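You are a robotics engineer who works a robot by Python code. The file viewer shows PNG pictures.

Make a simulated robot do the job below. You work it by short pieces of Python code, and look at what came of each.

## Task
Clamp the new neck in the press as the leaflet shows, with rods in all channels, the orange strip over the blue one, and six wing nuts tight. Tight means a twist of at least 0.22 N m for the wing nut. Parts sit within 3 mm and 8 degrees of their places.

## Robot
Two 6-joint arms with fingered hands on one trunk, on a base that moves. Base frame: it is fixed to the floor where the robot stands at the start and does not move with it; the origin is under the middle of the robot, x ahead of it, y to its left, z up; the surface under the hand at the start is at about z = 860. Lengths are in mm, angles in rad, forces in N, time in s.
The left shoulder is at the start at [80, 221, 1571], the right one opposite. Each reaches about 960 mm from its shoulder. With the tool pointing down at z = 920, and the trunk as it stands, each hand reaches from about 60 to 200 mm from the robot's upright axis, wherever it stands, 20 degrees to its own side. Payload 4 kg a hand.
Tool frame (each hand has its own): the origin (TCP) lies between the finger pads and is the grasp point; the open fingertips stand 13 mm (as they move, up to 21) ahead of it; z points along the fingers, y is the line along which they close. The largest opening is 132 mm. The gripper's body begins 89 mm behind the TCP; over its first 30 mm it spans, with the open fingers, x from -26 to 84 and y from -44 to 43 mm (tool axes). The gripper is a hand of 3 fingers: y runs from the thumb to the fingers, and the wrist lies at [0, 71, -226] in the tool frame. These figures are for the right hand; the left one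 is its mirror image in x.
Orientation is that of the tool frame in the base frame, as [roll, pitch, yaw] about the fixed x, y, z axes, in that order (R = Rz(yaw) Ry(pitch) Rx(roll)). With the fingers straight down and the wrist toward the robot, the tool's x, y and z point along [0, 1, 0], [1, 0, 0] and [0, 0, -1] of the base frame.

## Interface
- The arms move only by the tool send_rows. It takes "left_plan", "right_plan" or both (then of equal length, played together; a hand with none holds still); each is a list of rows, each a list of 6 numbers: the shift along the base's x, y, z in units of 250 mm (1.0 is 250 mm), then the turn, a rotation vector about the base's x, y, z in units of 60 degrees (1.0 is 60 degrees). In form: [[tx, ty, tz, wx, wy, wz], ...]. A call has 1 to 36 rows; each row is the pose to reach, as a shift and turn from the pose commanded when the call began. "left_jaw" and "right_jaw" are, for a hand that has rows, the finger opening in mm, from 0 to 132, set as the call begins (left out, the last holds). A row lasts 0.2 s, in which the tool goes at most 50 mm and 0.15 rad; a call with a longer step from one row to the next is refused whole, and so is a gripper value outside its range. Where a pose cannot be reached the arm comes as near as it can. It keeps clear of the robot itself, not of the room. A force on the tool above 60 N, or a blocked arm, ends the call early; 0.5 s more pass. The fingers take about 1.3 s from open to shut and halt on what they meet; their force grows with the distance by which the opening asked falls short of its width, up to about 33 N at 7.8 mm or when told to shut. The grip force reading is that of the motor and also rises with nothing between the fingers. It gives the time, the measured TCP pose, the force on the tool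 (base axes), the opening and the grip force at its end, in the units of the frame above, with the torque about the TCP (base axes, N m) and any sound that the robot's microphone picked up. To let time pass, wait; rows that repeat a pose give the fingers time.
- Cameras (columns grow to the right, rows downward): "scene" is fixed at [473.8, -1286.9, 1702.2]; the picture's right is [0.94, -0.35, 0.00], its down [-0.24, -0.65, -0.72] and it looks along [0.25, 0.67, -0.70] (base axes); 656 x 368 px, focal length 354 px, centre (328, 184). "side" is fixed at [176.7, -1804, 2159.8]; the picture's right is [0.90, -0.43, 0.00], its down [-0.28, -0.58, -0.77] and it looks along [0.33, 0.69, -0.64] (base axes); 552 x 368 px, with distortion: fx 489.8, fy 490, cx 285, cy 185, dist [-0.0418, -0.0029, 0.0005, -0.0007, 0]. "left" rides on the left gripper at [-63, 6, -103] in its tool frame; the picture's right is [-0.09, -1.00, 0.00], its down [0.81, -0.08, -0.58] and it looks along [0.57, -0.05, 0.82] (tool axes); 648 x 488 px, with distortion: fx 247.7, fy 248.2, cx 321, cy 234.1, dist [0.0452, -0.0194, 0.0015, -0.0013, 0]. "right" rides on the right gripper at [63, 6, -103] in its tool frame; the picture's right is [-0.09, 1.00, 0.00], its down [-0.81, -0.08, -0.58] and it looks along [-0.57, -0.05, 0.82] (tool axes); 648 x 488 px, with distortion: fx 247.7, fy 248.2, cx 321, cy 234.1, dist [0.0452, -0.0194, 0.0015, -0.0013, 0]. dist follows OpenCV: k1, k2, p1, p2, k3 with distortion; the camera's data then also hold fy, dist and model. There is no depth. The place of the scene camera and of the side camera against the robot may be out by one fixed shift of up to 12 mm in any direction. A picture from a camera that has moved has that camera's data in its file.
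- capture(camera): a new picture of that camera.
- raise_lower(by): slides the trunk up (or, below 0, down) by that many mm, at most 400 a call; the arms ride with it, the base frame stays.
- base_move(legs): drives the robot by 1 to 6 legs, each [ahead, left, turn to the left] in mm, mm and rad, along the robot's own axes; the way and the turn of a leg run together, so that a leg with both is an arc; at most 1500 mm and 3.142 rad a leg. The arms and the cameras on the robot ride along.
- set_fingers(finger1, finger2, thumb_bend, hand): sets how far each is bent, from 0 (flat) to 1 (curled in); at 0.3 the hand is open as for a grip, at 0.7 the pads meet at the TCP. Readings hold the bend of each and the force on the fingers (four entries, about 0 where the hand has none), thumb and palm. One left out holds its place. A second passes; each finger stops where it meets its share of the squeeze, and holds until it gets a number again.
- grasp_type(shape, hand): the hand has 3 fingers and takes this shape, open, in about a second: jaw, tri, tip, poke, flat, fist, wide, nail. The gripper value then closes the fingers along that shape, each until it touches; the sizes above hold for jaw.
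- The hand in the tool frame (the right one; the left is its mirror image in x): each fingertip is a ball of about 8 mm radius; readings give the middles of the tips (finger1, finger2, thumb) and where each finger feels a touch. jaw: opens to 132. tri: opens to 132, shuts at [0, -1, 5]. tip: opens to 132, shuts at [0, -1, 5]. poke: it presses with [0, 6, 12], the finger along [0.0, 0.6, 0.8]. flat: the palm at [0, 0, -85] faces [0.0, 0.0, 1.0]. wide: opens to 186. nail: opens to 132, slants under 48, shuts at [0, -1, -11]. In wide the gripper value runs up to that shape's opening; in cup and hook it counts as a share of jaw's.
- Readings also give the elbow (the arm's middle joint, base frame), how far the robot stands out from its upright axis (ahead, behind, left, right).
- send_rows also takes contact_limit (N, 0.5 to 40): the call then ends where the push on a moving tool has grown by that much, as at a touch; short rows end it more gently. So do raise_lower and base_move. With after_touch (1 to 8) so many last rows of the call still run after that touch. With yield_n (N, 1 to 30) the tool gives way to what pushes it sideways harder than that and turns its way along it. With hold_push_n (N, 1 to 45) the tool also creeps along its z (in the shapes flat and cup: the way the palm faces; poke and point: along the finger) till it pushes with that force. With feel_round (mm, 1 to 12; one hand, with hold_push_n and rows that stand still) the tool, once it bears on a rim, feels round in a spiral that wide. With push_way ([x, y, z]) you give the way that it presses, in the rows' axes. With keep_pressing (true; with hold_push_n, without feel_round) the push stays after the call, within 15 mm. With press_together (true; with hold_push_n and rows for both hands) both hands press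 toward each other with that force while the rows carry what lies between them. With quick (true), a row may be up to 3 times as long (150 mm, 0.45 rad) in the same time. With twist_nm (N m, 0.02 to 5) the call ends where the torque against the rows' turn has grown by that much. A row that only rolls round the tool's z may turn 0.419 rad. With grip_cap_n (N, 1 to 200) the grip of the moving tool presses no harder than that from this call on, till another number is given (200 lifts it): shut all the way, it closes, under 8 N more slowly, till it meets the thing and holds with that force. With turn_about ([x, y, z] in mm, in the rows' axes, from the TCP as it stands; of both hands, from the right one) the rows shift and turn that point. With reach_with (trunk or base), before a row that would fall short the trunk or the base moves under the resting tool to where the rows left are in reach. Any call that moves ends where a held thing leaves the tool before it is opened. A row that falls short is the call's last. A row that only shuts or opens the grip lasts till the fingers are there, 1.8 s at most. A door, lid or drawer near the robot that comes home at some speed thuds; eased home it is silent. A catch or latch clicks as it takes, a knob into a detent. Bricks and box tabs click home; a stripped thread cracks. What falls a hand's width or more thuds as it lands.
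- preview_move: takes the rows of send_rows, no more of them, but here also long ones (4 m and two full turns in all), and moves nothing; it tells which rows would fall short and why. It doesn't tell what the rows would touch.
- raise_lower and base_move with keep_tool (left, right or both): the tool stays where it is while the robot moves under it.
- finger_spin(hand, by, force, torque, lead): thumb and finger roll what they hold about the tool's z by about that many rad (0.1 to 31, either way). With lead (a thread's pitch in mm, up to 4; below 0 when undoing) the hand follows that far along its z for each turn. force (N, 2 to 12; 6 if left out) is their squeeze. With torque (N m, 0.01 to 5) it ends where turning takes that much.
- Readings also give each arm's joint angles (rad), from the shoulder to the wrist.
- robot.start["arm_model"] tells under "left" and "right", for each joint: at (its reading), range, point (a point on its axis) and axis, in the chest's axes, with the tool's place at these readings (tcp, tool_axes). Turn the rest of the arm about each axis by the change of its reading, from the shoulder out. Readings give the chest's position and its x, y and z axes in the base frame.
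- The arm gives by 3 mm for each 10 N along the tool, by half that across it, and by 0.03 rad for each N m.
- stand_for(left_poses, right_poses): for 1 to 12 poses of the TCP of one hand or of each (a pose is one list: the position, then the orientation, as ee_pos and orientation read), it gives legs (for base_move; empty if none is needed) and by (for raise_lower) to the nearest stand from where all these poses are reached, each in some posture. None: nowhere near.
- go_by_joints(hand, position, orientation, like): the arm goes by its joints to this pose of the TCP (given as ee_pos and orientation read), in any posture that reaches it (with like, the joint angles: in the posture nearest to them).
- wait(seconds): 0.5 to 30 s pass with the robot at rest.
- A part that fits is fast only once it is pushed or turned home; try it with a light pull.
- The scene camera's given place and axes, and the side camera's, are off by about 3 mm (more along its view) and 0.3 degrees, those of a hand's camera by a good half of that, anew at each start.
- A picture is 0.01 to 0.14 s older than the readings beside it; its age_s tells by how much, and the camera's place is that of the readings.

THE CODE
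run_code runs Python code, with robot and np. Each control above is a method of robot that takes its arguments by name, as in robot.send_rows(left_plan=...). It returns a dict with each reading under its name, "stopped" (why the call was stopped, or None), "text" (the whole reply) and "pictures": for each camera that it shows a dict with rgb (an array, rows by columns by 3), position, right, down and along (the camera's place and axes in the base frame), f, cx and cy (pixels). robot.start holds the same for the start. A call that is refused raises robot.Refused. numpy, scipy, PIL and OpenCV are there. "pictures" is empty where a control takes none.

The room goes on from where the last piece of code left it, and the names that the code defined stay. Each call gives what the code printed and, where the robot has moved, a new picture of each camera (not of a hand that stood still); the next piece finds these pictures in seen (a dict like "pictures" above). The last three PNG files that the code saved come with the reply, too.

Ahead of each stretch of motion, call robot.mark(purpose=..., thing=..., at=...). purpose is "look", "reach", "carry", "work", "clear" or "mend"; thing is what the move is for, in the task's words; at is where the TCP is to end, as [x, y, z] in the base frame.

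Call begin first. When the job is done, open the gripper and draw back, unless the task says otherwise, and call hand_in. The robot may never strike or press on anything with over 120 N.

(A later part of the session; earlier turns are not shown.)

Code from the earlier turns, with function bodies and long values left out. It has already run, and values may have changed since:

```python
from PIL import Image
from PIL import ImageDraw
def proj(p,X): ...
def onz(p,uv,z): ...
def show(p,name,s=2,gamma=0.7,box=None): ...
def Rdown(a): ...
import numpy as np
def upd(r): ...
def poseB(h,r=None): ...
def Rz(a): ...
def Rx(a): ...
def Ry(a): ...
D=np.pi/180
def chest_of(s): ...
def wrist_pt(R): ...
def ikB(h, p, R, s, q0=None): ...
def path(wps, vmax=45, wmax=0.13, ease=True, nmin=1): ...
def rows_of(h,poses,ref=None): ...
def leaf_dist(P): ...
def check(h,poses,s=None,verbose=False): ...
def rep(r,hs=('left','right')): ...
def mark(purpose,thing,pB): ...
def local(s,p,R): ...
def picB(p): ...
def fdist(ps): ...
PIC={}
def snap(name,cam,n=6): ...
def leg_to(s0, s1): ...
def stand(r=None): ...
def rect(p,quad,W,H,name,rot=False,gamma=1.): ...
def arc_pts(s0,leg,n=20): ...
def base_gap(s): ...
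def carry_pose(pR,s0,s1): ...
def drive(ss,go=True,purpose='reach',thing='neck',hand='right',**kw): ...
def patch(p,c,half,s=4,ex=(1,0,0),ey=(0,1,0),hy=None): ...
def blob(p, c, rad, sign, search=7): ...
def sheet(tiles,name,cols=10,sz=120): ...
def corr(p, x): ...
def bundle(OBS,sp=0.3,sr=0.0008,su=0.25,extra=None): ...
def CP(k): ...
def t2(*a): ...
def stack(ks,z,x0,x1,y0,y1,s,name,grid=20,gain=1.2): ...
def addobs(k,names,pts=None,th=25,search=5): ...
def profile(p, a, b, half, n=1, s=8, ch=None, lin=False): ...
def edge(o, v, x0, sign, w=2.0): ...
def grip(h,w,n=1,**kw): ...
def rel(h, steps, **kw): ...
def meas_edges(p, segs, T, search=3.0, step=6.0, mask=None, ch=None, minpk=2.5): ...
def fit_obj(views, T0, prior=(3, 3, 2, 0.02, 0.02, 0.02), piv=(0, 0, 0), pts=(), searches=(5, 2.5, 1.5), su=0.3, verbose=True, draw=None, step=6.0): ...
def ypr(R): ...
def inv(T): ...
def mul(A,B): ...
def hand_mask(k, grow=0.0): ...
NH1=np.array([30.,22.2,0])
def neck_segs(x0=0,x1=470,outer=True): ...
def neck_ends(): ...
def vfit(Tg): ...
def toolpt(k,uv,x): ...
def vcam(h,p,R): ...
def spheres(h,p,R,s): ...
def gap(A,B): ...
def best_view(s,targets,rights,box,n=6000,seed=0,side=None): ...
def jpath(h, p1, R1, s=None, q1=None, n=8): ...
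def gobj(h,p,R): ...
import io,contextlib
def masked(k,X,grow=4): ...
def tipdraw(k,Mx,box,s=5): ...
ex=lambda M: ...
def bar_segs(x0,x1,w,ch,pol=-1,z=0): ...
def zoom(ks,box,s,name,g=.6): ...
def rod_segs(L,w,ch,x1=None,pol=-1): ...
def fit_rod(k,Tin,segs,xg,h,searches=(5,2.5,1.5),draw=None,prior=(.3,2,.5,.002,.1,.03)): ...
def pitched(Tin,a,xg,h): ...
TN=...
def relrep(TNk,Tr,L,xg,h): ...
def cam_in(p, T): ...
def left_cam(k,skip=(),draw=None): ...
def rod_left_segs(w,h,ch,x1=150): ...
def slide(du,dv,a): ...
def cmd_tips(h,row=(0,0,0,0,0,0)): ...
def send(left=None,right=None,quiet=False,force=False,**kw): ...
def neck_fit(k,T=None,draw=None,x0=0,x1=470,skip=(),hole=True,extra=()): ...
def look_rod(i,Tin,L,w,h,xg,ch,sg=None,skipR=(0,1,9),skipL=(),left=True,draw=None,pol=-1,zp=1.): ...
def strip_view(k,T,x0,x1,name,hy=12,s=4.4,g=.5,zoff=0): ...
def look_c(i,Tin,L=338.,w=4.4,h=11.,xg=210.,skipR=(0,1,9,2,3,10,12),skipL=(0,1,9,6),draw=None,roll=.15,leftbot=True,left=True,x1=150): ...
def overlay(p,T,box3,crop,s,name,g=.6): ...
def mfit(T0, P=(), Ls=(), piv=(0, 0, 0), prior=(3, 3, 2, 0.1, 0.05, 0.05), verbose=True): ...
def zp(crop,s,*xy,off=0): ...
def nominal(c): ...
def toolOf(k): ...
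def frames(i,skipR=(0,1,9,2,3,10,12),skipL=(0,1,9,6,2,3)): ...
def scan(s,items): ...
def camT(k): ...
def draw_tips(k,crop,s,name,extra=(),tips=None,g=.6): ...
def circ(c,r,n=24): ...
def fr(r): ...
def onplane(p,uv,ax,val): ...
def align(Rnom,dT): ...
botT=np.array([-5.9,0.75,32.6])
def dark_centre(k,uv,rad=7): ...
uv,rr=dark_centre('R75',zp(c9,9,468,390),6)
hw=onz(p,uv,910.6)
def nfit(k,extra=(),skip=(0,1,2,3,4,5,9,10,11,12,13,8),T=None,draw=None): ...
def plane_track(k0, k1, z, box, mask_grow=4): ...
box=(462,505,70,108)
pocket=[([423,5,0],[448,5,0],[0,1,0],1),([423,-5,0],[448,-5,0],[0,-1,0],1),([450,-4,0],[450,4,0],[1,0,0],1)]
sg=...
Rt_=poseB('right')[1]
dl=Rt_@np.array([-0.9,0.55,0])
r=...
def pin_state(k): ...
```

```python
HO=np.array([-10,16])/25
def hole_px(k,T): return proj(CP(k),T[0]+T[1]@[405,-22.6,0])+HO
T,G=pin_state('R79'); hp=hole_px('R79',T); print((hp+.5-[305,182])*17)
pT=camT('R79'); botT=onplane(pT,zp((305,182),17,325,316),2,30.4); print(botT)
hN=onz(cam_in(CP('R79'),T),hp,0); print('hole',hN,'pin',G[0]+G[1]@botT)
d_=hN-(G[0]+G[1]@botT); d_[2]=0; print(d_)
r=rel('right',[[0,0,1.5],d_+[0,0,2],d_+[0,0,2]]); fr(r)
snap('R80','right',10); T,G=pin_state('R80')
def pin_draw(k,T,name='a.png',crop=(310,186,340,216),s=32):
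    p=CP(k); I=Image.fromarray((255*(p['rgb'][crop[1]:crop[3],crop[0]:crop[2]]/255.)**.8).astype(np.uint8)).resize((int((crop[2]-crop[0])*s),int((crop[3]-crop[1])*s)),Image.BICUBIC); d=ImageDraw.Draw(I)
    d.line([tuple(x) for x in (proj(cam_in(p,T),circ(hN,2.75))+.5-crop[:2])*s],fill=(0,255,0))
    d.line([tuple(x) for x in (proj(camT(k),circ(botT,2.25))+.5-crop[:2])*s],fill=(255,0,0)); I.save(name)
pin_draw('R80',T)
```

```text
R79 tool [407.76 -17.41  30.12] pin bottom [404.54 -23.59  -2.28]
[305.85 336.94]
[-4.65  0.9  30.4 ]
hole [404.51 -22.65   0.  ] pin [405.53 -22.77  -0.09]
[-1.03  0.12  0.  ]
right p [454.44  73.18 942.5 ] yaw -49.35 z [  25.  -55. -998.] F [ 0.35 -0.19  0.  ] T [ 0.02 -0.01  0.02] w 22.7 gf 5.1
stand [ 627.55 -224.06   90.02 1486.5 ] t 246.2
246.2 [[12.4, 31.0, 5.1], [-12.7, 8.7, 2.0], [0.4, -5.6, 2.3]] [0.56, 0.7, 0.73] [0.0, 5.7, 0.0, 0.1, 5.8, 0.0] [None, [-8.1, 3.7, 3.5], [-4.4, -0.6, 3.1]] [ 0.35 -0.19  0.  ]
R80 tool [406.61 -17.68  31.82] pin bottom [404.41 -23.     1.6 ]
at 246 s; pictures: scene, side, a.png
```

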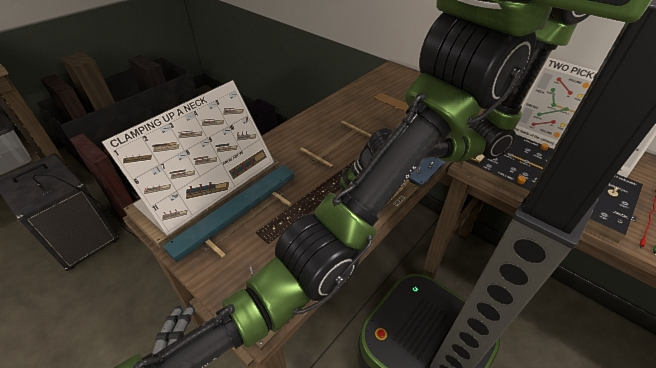

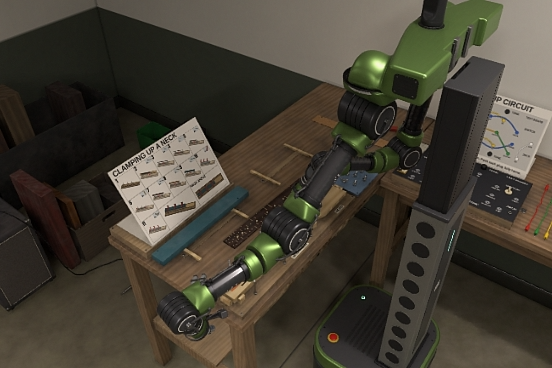

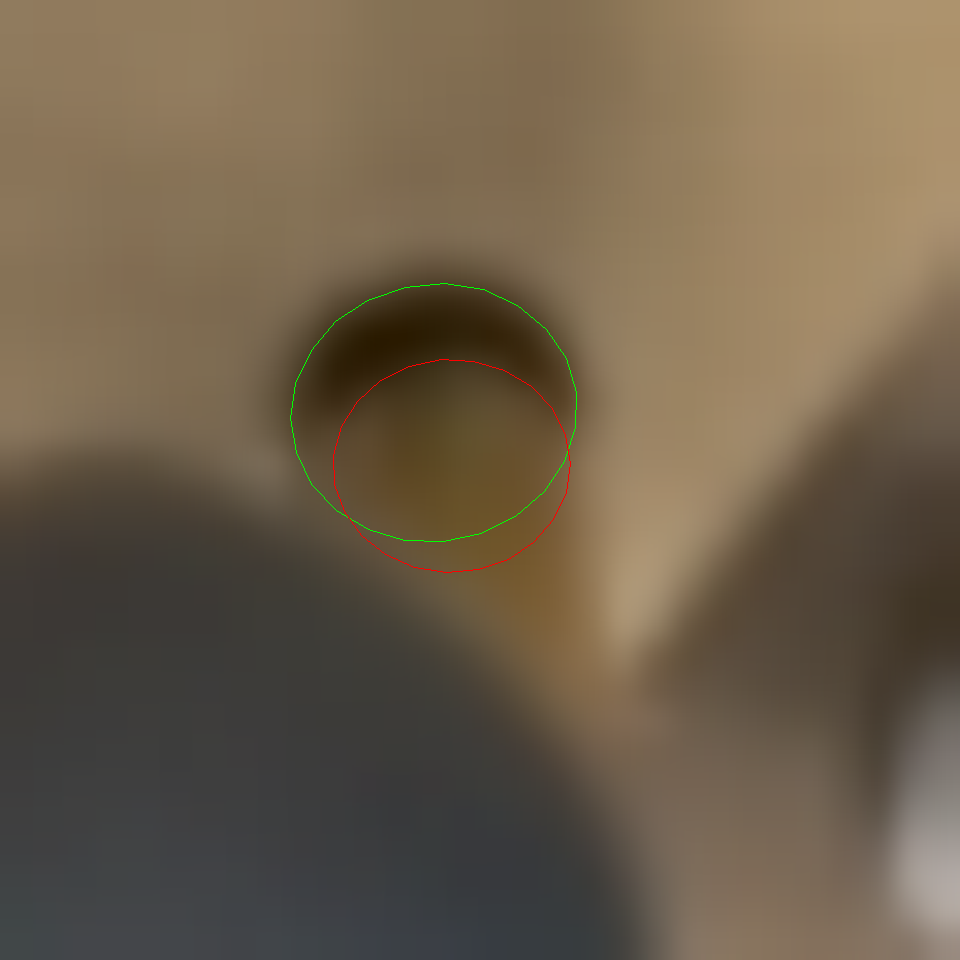

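```python
dl=np.array([0.2,0.1,0])
r=rel('right',[dl+[0,0,-z] for z in (0.8,1.8,3,4.5,6,8,10,12,14)],contact_limit=2.5); fr(r); print(r['stopped'])
snap('R81','right',10); T,G=pin_state('R81'); pin_draw('R81',T,crop=(305,186,345,246),s=17)
```

```text
right p [455.02  73.21 929.6 ] yaw -49.35 z [  25.  -55. -998.] F [-1.35 -0.19  0.2 ] T [ 0.02 -0.02 -0.02] w 22.7 gf 6.0
stand [ 627.55 -224.06   90.02 1486.5 ] t 249.2
249.2 [[12.4, 31.0, 5.1], [-12.7, 8.7, 2.0], [0.4, -5.6, 2.3]] [0.56, 0.7, 0.73] [0.0, 5.7, 0.1, 0.1, 5.8, 0.0] [None, [-8.5, 4.1, 3.1], [-5.4, 0.1, 3.3]] [-1.35 -0.19  0.2 ]
None
R81 tool [407.04 -17.88  19.52] pin bottom [404.72 -23.2  -10.69]
at 249 s; pictures: scene, right, side, a.png
```

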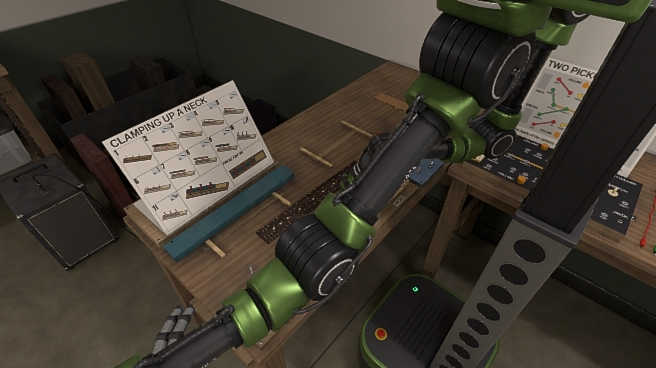

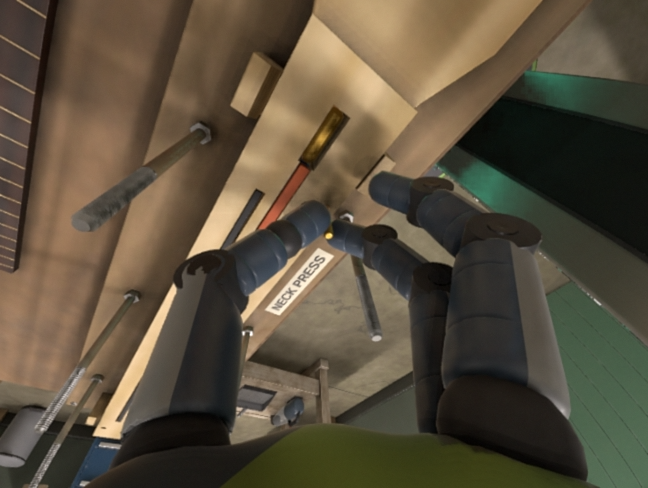

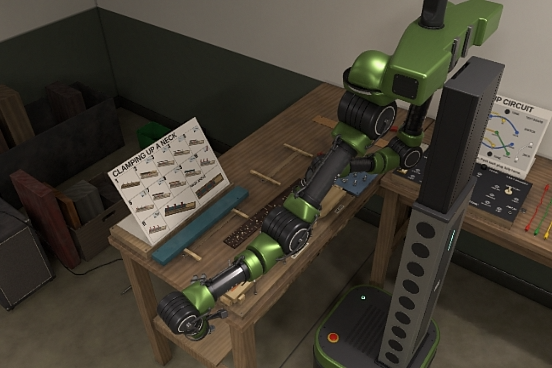

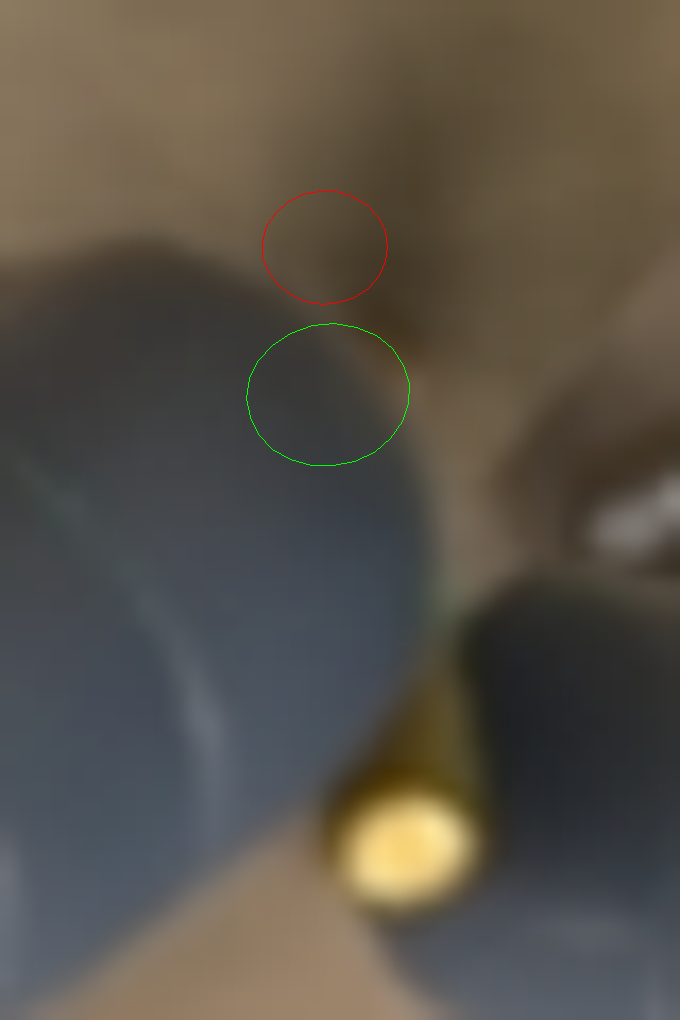

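```python
r=rel('right',[[-0.2,0.2,-z] for z in (1,2,3,4,5)],contact_limit=2.0); fr(r); print(r['stopped'])
snap('R82','right',10); T,G=pin_state('R82')
mark('clear','pin',[456,74,1000])
r=upd(robot.set_fingers(finger2=0.65,thumb_bend=0.65,hand='right')); fr(r)
snap('R83','right',10); T,G=pin_state('R83'); pin_draw('R83',T,crop=(300,186,350,246),s=17)
```

```text
STOPPED: stopped in row 5 (right hand): the force on the tool changed by as much as was asked; the commanded pose now lies on the row's line, as far along as the tool got
right p [455.17  73.92 927.6 ] yaw -49.35 z [  25.  -55. -998.] F [1.08 0.11 0.9 ] T [ 0.   -0.01 -0.02] w 23.1 gf 4.7
stand [ 627.55 -224.06   90.02 1486.5 ] t 250.8
250.8 [[12.4, 31.0, 5.1], [-11.8, 7.7, 3.7], [0.4, -5.6, 2.3]] [0.56, 0.71, 0.73] [0.0, 5.1, 0.0, 0.1, 4.9, 0.1] [None, [-8.5, 4.5, 2.1], [-4.5, 0.3, 1.7]] [1.08 0.11 0.9 ]
stopped in row 5 (right hand): the force on the tool changed by as much as was asked; the commanded pose now lies on the row's line, as far along as the tool got
R82 tool [407.07 -17.42  16.72] pin bottom [404.8  -22.78 -13.49]
252.3 [[12.4, 31.0, 5.1], [-12.1, 15.0, 3.8], [0.2, -16.8, 4.0]] [0.56, 0.66, 0.65] [0.0, 0.0, 0.0, 0.0, 0.1, 0.0] None [ 0.04 -0.14  0.3 ]
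R83 tool [407.03 -17.47  16.59] pin bottom [404.77 -22.82 -13.63]
at 252 s; pictures: scene, right, side, a.png
```

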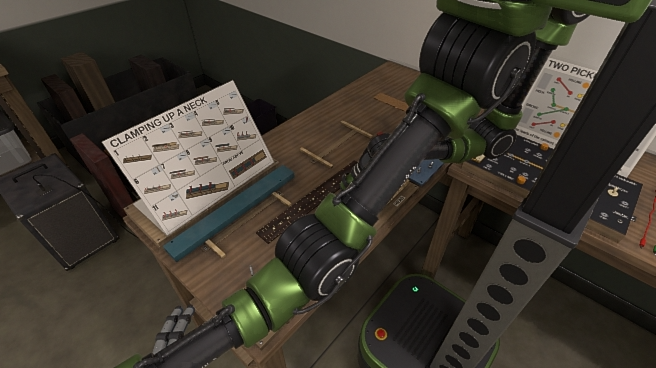

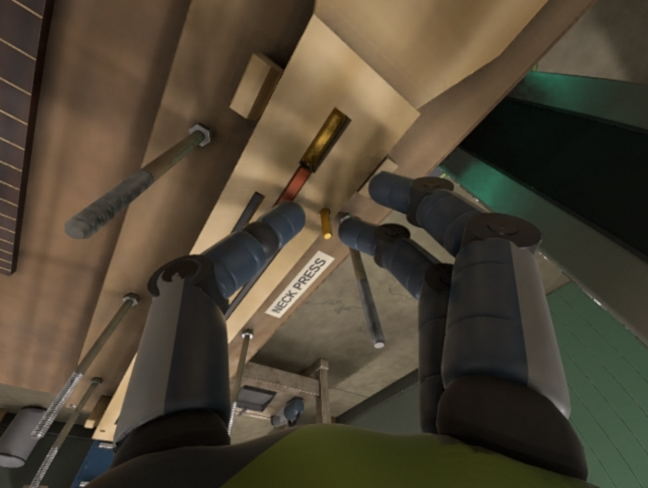

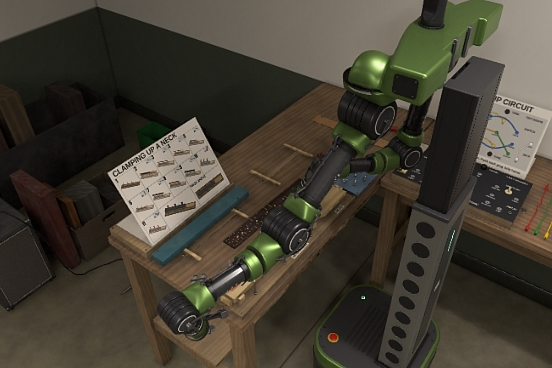

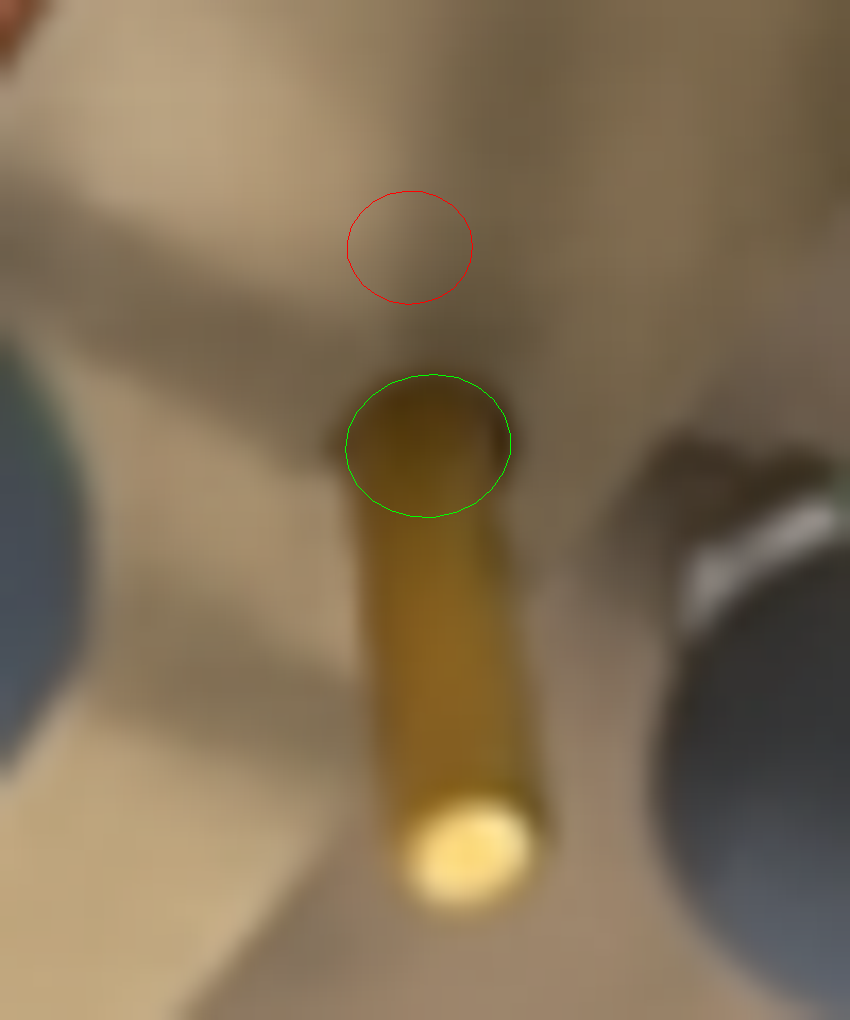

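```python
pn=cam_in(CP('R83'),T); uvt=zp((300,186),17,468,853)
for z in (19,20,21): print(onplane(pn,uvt,2,z))
PIN2={'R83':(pn,uvt)}
p,R=poseB('right')
RBp=Rdown(195*D); pinB=np.array([902.2,51.0,898.]); gB=pinB-RBp@np.array([-6,1.8,0]); gB[2]=895.0
wps=[(p,R),(p+[1,1,30],R),(p+[25,4,55],R),([590,80,990],Rdown(283*D)),([740,68,985],Rdown(235*D)),(gB+[-25,2,65],Rdown(200*D)),(gB+[0,0,28],RBp)]
wps=[(np.array(a,float),b) for a,b in wps]
ps=path(wps,vmax=42,wmax=0.135); print(len(ps))
mark('reach','pin',gB)
r=send(right=ps); fr(r)
snap('R84','right',10); draw_tips('R84',(260,140,420,290),7,'a.png')
```

```text
[402.18 -24.14  19.  ]
[402.73 -23.64  20.  ]
[403.28 -23.15  21.  ]
19
right p [905.75  44.76 922.4 ] yaw -164.85 z [    2.     2. -1000.] F [-0.19 -0.35 -0.1 ] T [-0.03  0.04 -0.01] w 34.8 gf 0.1
stand [ 627.11 -225.75   90.02 1486.6 ] t 256.7
256.7 [[12.4, 31.0, 5.1], [-12.4, 16.4, 4.9], [0.2, -16.8, 4.0]] [0.56, 0.65, 0.65] [0.1, 0.1, 0.0, 0.0, 0.1, 0.0] None [-0.19 -0.35 -0.1 ]
at 257 s; pictures: scene, right, side, a.png
```

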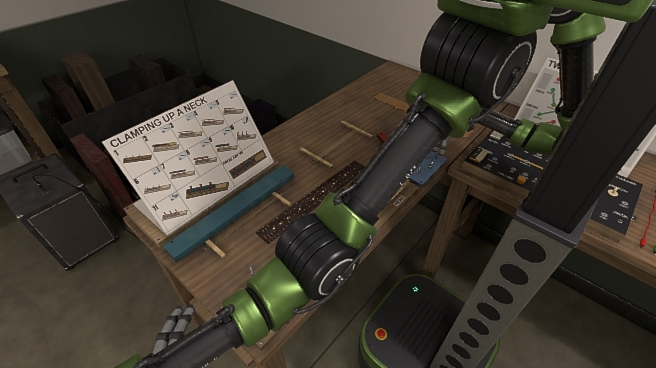

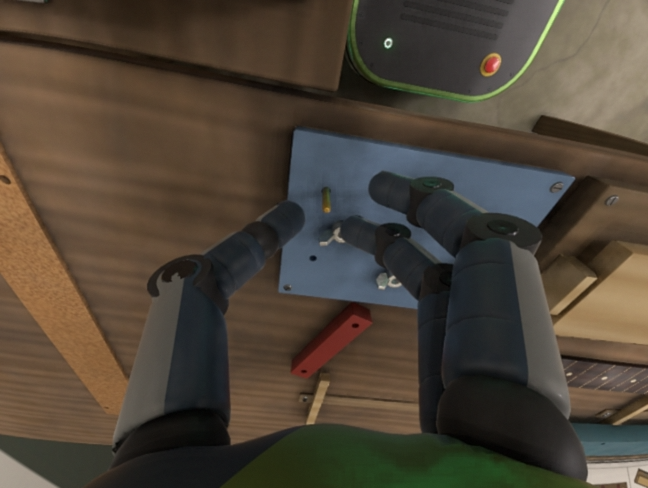

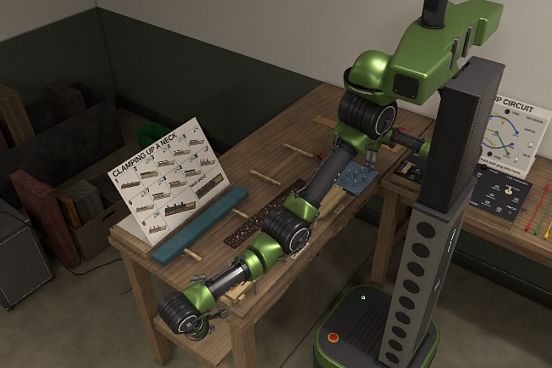

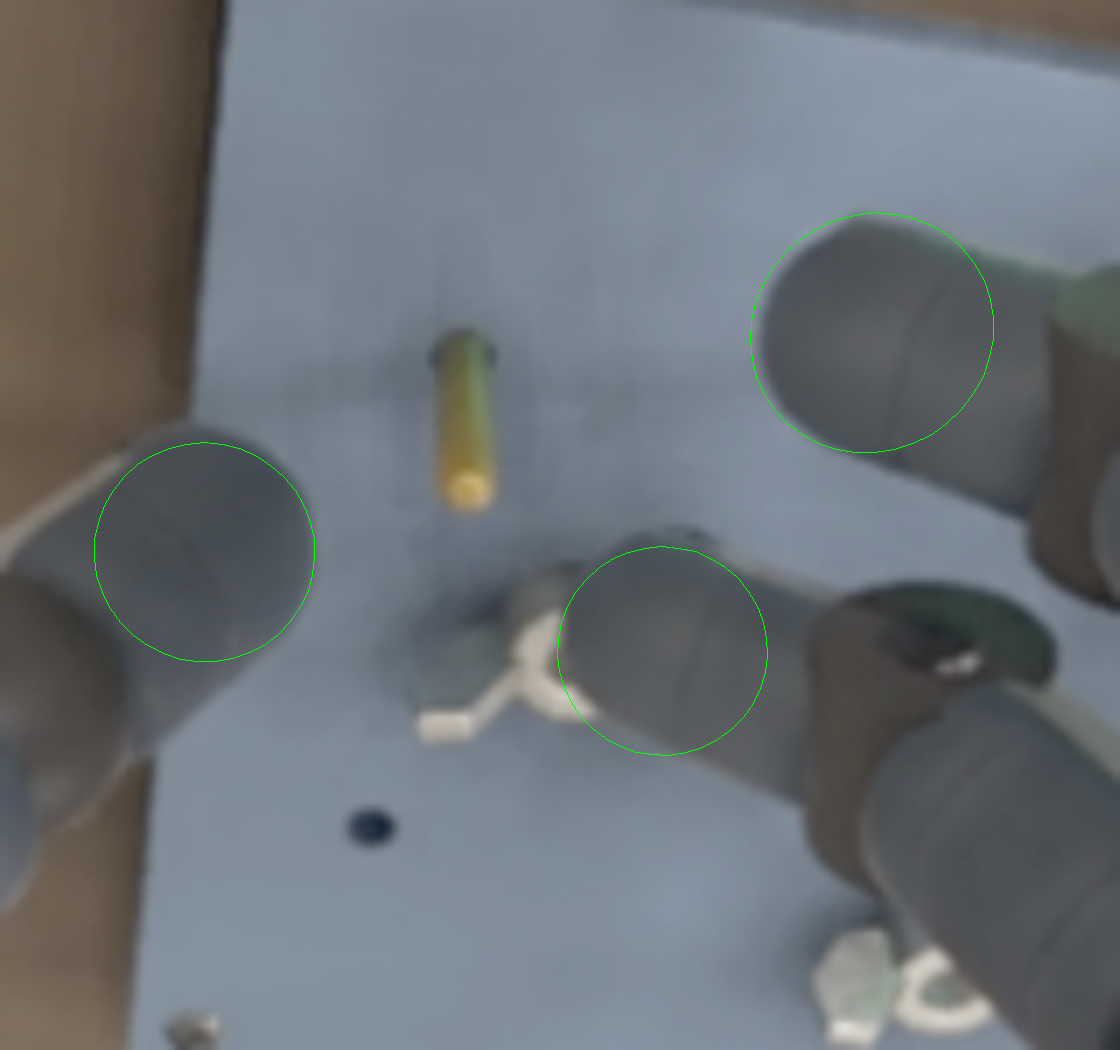

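```python
p=CP('R84'); Gt=toolOf('R84'); c7=(260,140)
top=onz(p,zp(c7,7,467,489),898.3); base=onz(p,zp(c7,7,463,357),872.3); hA=onz(p,zp(c7,7,371,828),872.3); print(top,base,hA,np.linalg.norm(hA-base))
want=onplane(camT('R71'),zp(c7,7,465,662),2,-3.6); print(want)
d_=(top-Gt[1]@want)-Gt[0]; print(d_)
r=rel('right',[d_*[.6,.6,.25],d_*[1,1,.55],d_*[1,1,.85],d_,d_]); fr(r)
snap('R85','right',10); draw_tips('R85',(260,140,420,290),7,'a.png',[circ(want,2.25)])
```

```text
[902.11  52.48 898.3 ] [902.18  52.47 872.3 ] [902.21 113.46 872.3 ] 60.989436122049604
[-6.    1.62 -3.6 ]
[ -0.86   1.92 -28.55]
right p [904.47  47.25 894.2 ] yaw -164.80 z [    4.    -1. -1000.] F [-0.53  0.28  0.3 ] T [0.   0.02 0.01] w 34.8 gf 0.0
stand [ 627.15 -225.66   90.02 1486.6 ] t 257.9
257.9 [[12.4, 31.0, 5.1], [-12.4, 16.4, 4.9], [0.2, -16.8, 4.0]] [0.56, 0.65, 0.65] [0.0, 0.1, 0.0, 0.1, 0.0, 0.0] None [-0.53  0.28  0.3 ]
at 258 s; pictures: scene, right, side, a.png
```

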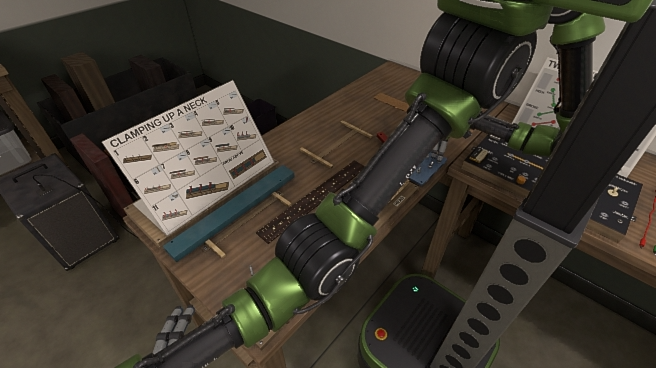

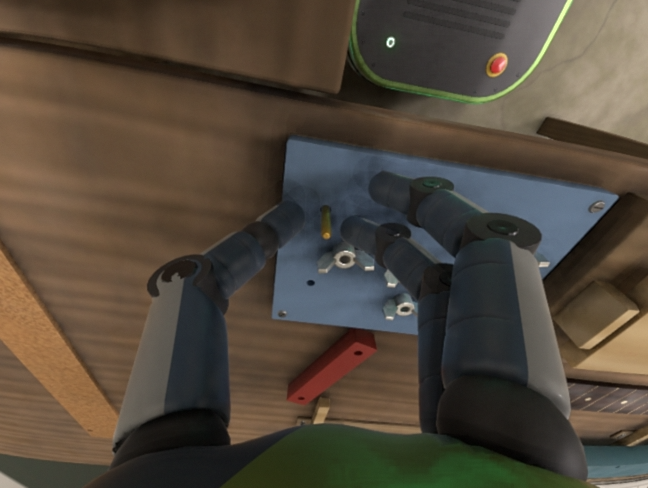

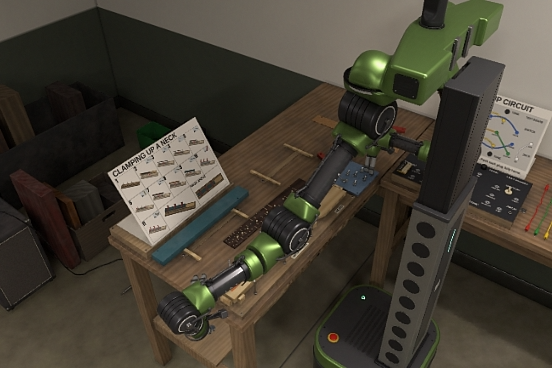

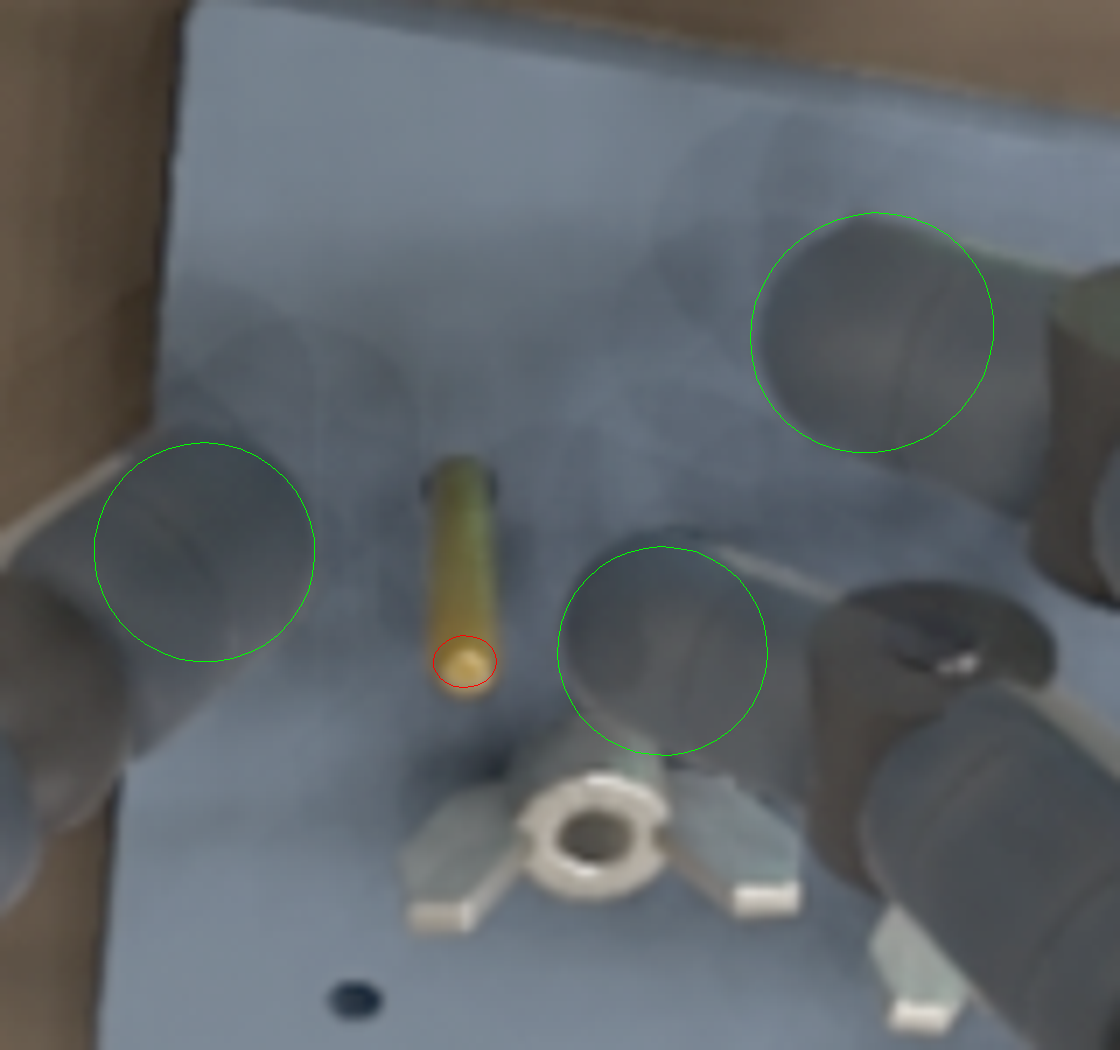

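```python
r=upd(robot.set_fingers(finger2=0.74,thumb_bend=0.74,hand='right')); fr(r)
snap('R86','right',8)
ff=r['right_finger forces']
if ff[1]>3 and ff[4]>3:
    mark('carry','pin',[83,112,927])
    r=rel('right',[[0,0,3],[0,0,7],[0,0,12],[0,0,19],[0,0,28],[0,0,38]]); fr(r)
snap('R87','right',10); zoom(['R86','R87'],(300,180,350,250),14,'a.png')
```

```text
259.2 [[12.4, 31.0, 5.1], [-11.6, 8.6, 3.4], [0.2, -6.2, 2.5]] [0.56, 0.71, 0.72] [0.0, 3.3, 0.0, 0.2, 3.5, 0.0] [None, [-7.6, 3.7, 2.8], [-4.6, -0.5, 2.6]] [0.82 0.69 0.5 ]
right p [905.06  45.81 930.8 ] yaw -164.80 z [    4.    -1. -1000.] F [-0.58  0.19  0.3 ] T [ 0.01 -0.    0.01] w 23.8 gf 4.0
stand [ 627.11 -225.75   90.02 1486.6 ] t 261.6
261.6 [[12.4, 31.0, 5.1], [-11.6, 8.6, 3.4], [0.2, -6.2, 2.5]] [0.56, 0.71, 0.72] [0.0, 3.5, 0.0, 0.0, 3.5, 0.0] [None, [-6.2, 4.2, 3.1], [-4.5, -0.2, 2.4]] [-0.58  0.19  0.3 ]
at 262 s; pictures: scene, right, side, a.png
```

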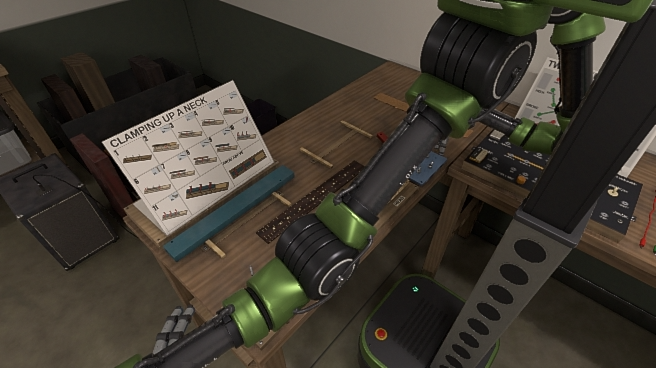

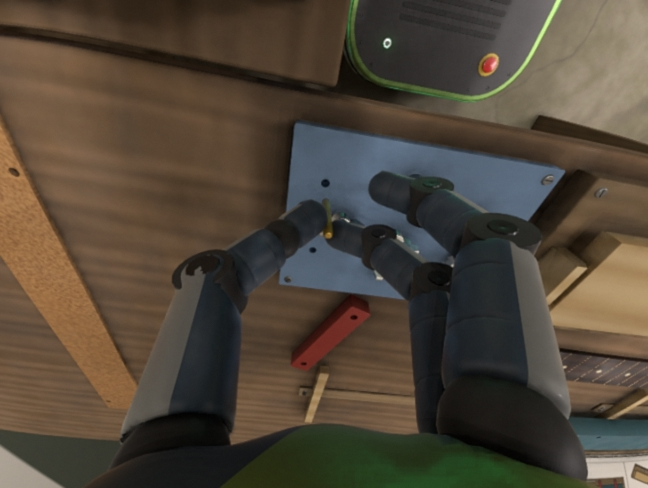

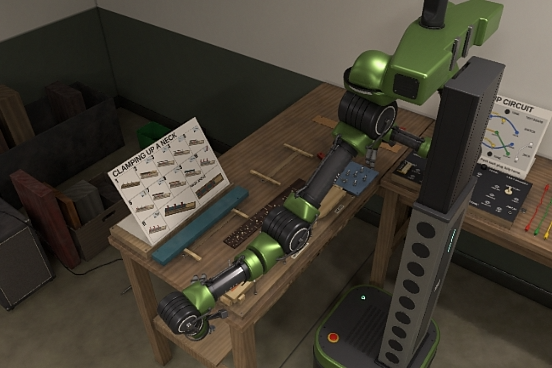

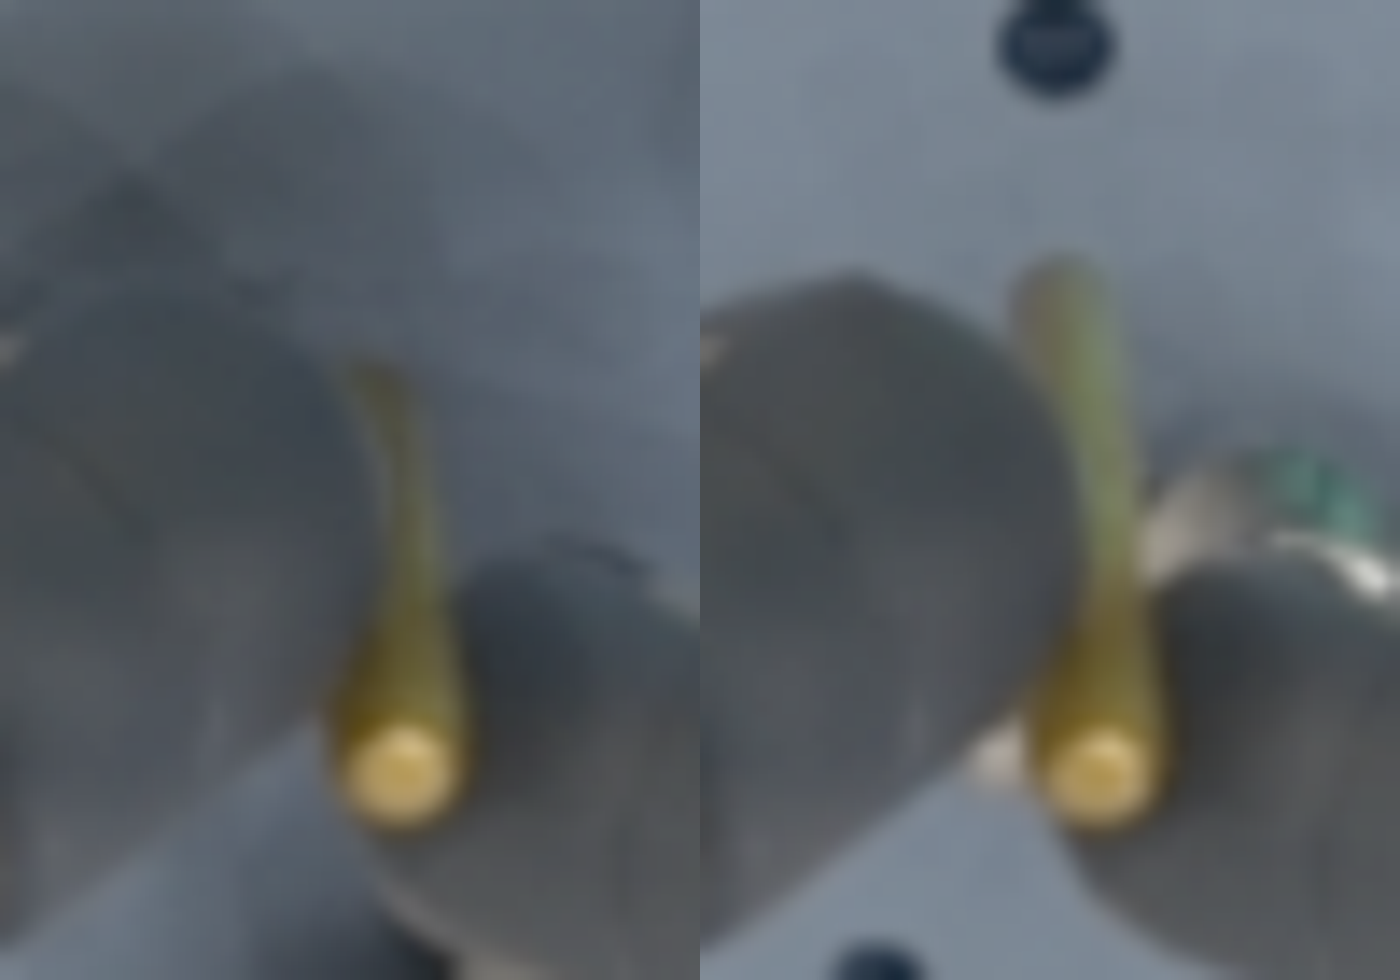

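```python
pT=camT('R87'); topT=onplane(pT,zp((300,180),14,400,775),2,-3.9); botT=onplane(pT,zp((300,180),14,360,300),2,30.2); print(topT,botT)
S4=[430,-185,90,1486]
scan(S4,[('h1',(83,112,927),(260,270,280)),('fb',(512,252,870),(268,)),('fbpl',(312,90,920),(270,)),('cork',(1143,225,870),(180,)),('caul',(290,392,895),(270,))])
drive([S4[:3]],go=False)
for az,tilt in ((270,0),(300,0),(330,0),(180,0),(200,0),(240,0)):
    R=Rdown(az*D); p=np.array([77,112,1190.])-R@np.array([-63,6,-103]); q,m,sl,pts=ikB('left',p,R,np.array(S4,float)); print(az,p,np.round(q,2),round(m,2),round(sl))
```

```text
[-6.37  2.66 -3.9 ] [-5.21  1.82 30.2 ]
   h1 ['260: m0.54 s36 j7 -1.59', '270: m0.55 s47 j7 -1.75', '280: m0.56 s57 j7 -1.91']
   fb ['268: m0.44 s215 j7 -2.56']
   fbpl ['270: m0.49 s225 j7 -1.98']
   cork ['180: m0.72 s56 j7 -2.29']
   caul ['270: m0.73 s53 j7 -2.27']
legs [[40.784, 197.1, -0.0]] gaps leg/shelf/leg2/amp/col/col2 [  72.  100.    8. 1376.  275.  118.] leaflet gap [412. 385.]
270 [ 140.  118. 1087.] [ 0.41 -0.44  0.    2.67  0.26 -1.58  2.82] -0.11 478
300 [ 128.56  148.7  1087.  ] [ 0.22 -0.34  0.    2.61 -0.19 -1.6  -2.91] -0.04 456
330 [ 103.3   169.56 1087.  ] [ 0.18 -0.2   0.    2.5  -0.53 -1.78 -2.52] 0.07 420
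180 [  83.   49. 1087.] [ 0.9  -0.18  0.    2.48  1.04 -2.66  1.54] -0.66 416
200 [ 104.19   54.85 1087.  ] [ 0.89 -0.27  0.    2.56  0.99 -2.43  1.76] -0.42 441
240 [ 134.56   85.7  1087.  ] [ 0.69 -0.43  0.    2.67  0.68 -1.88  2.26] -0.1 477
at 262 s; pictures: none, as the robot has not moved
```

```python
p,R=poseB('right')
ps=path([(p,R),(np.array([885,47,985.]),Rdown(203*D)),(np.array([810,50,1035.]),Rdown(225*D))],vmax=40,wmax=0.12)
r=send(right=ps); fr(r)
r=drive([S4[:3]],True,'carry','pin'); fr(r)
dT=botT-topT; dT[0]*=.6
Rh1=align(Rdown(270*D),dT); H1=TN[0]+TN[1]@np.array([NH1[0],NH1[1],0]); g=H1+[0,0,8]-Rh1@botT
p,R=poseB('right')
wps=[(p,R),([430,92,1035],Rdown(250*D)),([200,105,1032],Rh1),(g+[12,0,70],Rh1),(g+[0,0,35],Rh1),(g,Rh1)]
wps=[(np.array(a,float),b) for a,b in wps]
ps=path(wps,vmax=42,wmax=0.12); print(len(ps),g); check('right',ps)
```

```text
right p [ 810.22   51.21 1035.2 ] yaw -134.95 z [    1.     4. -1000.] F [ 0.09 -0.05 -0.3 ] T [ 0.03  0.02 -0.05] w 24.0 gf 3.4
stand [ 627.19 -225.8    90.02 1486.6 ] t 263.5
263.5 [[12.4, 31.0, 5.1], [-11.6, 8.6, 3.4], [0.2, -6.2, 2.5]] [0.56, 0.71, 0.72] [0.0, 3.4, 0.1, 0.0, 3.4, 0.0] [None, [-6.6, 4.9, 3.4], [-4.5, -0.4, 2.8]] [ 0.09 -0.05 -0.3 ]
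legs [[40.831, 197.188, -0.0]] gaps leg/shelf/leg2/amp/col/col2 [  72.  100.    8. 1376.  275.  118.] leaflet gap [413. 368.]
left p [-279.86   80.96 1048.2 ] yaw 57.67 z [ 714.  466. -522.] F [-0.59 -0.25  0.3 ] T [-0.01 -0.02  0.03] w 131.8 gf 0.0
right p [ 614.38   91.85 1034.9 ] yaw -135.06 z [   -0.     3. -1000.] F [ 0.35 -0.19 -0.3 ] T [0.03 0.03 0.02] w 24.0 gf 3.2
stand [ 432.97 -184.67   89.92 1486.4 ] t 266.1
266.1 [[12.4, 31.0, 5.1], [-11.6, 8.6, 3.4], [0.2, -6.2, 2.5]] [0.56, 0.71, 0.72] [0.0, 3.4, 0.0, 0.0, 3.5, 0.1] [None, [-6.7, 3.9, 3.3], [-3.7, -0.3, 3.3]] [ 0.35 -0.19 -0.3 ]
16 [ 83.   114.71 948.71]
right 16 rows: joint margin 0.03, stretch left 57, leaflet gap 245, arm lowest z 1040, max dq 0.19
at 266 s; pictures: scene, right, left, side
```

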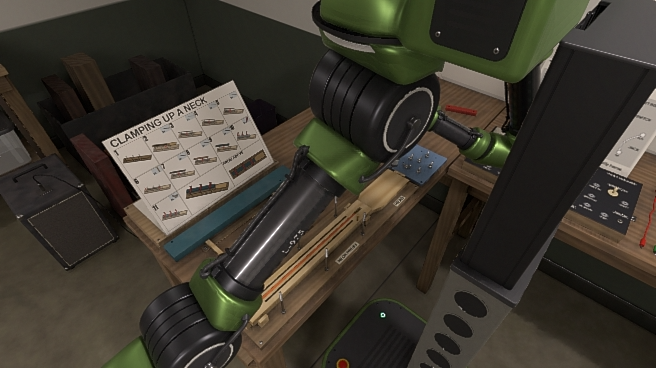

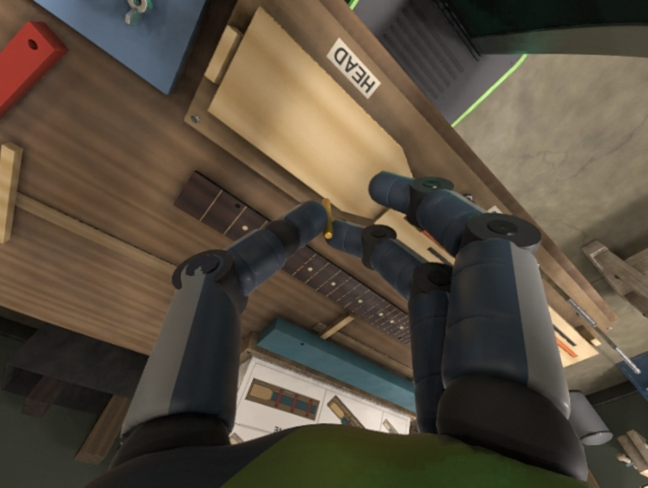

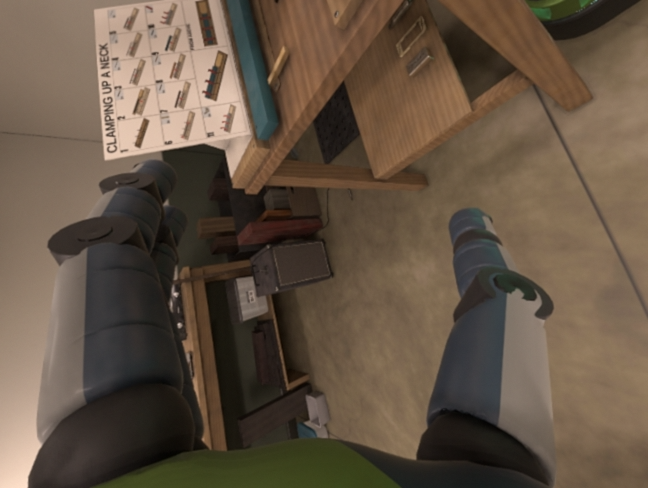

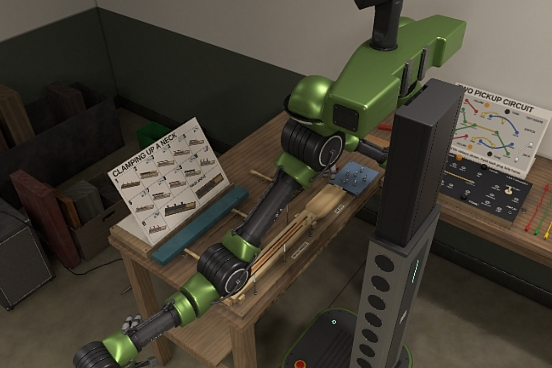

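```python
wps=[(p,R),([500,112,1025],Rdown(252*D)),([380,115,1022],Rdown(266*D)),([190,112,1022],Rh1),(g+[10,0,62],Rh1),(g+[0,0,32],Rh1),(g,Rh1)]
wps=[(np.array(a,float),b) for a,b in wps]
ps=path(wps,vmax=42,wmax=0.12); print(len(ps),g); w_=check('right',ps)
r=send(right=ps); fr(r)
snap('R88','right',10); zoom(['R87','R88'],(300,175,350,250),14,'a.png'); show(PIC['R88'],'b.png',2)
```

```text
17 [ 83.   114.71 948.71]
right 17 rows: joint margin 0.03, stretch left 57, leaflet gap 245, arm lowest z 1040, max dq 0.20
right p [ 80.86 112.58 950.8 ] yaw -90.23 z [  -15.   -25. -1000.] F [-0.67  0.02 -0.2 ] T [-0.   -0.02 -0.02] w 24.0 gf 3.3
stand [ 429.36 -184.22   89.92 1486.2 ] t 270.8
270.8 [[12.4, 31.0, 5.1], [-11.6, 8.6, 3.4], [0.2, -6.2, 2.5]] [0.56, 0.71, 0.72] [0.0, 3.4, 0.1, 0.0, 3.4, 0.0] [None, [-7.4, 2.9, 3.3], [-4.2, 0.1, 2.6]] [-0.67  0.02 -0.2 ]
at 271 s; pictures: scene, right, side, a.png, b.png
```

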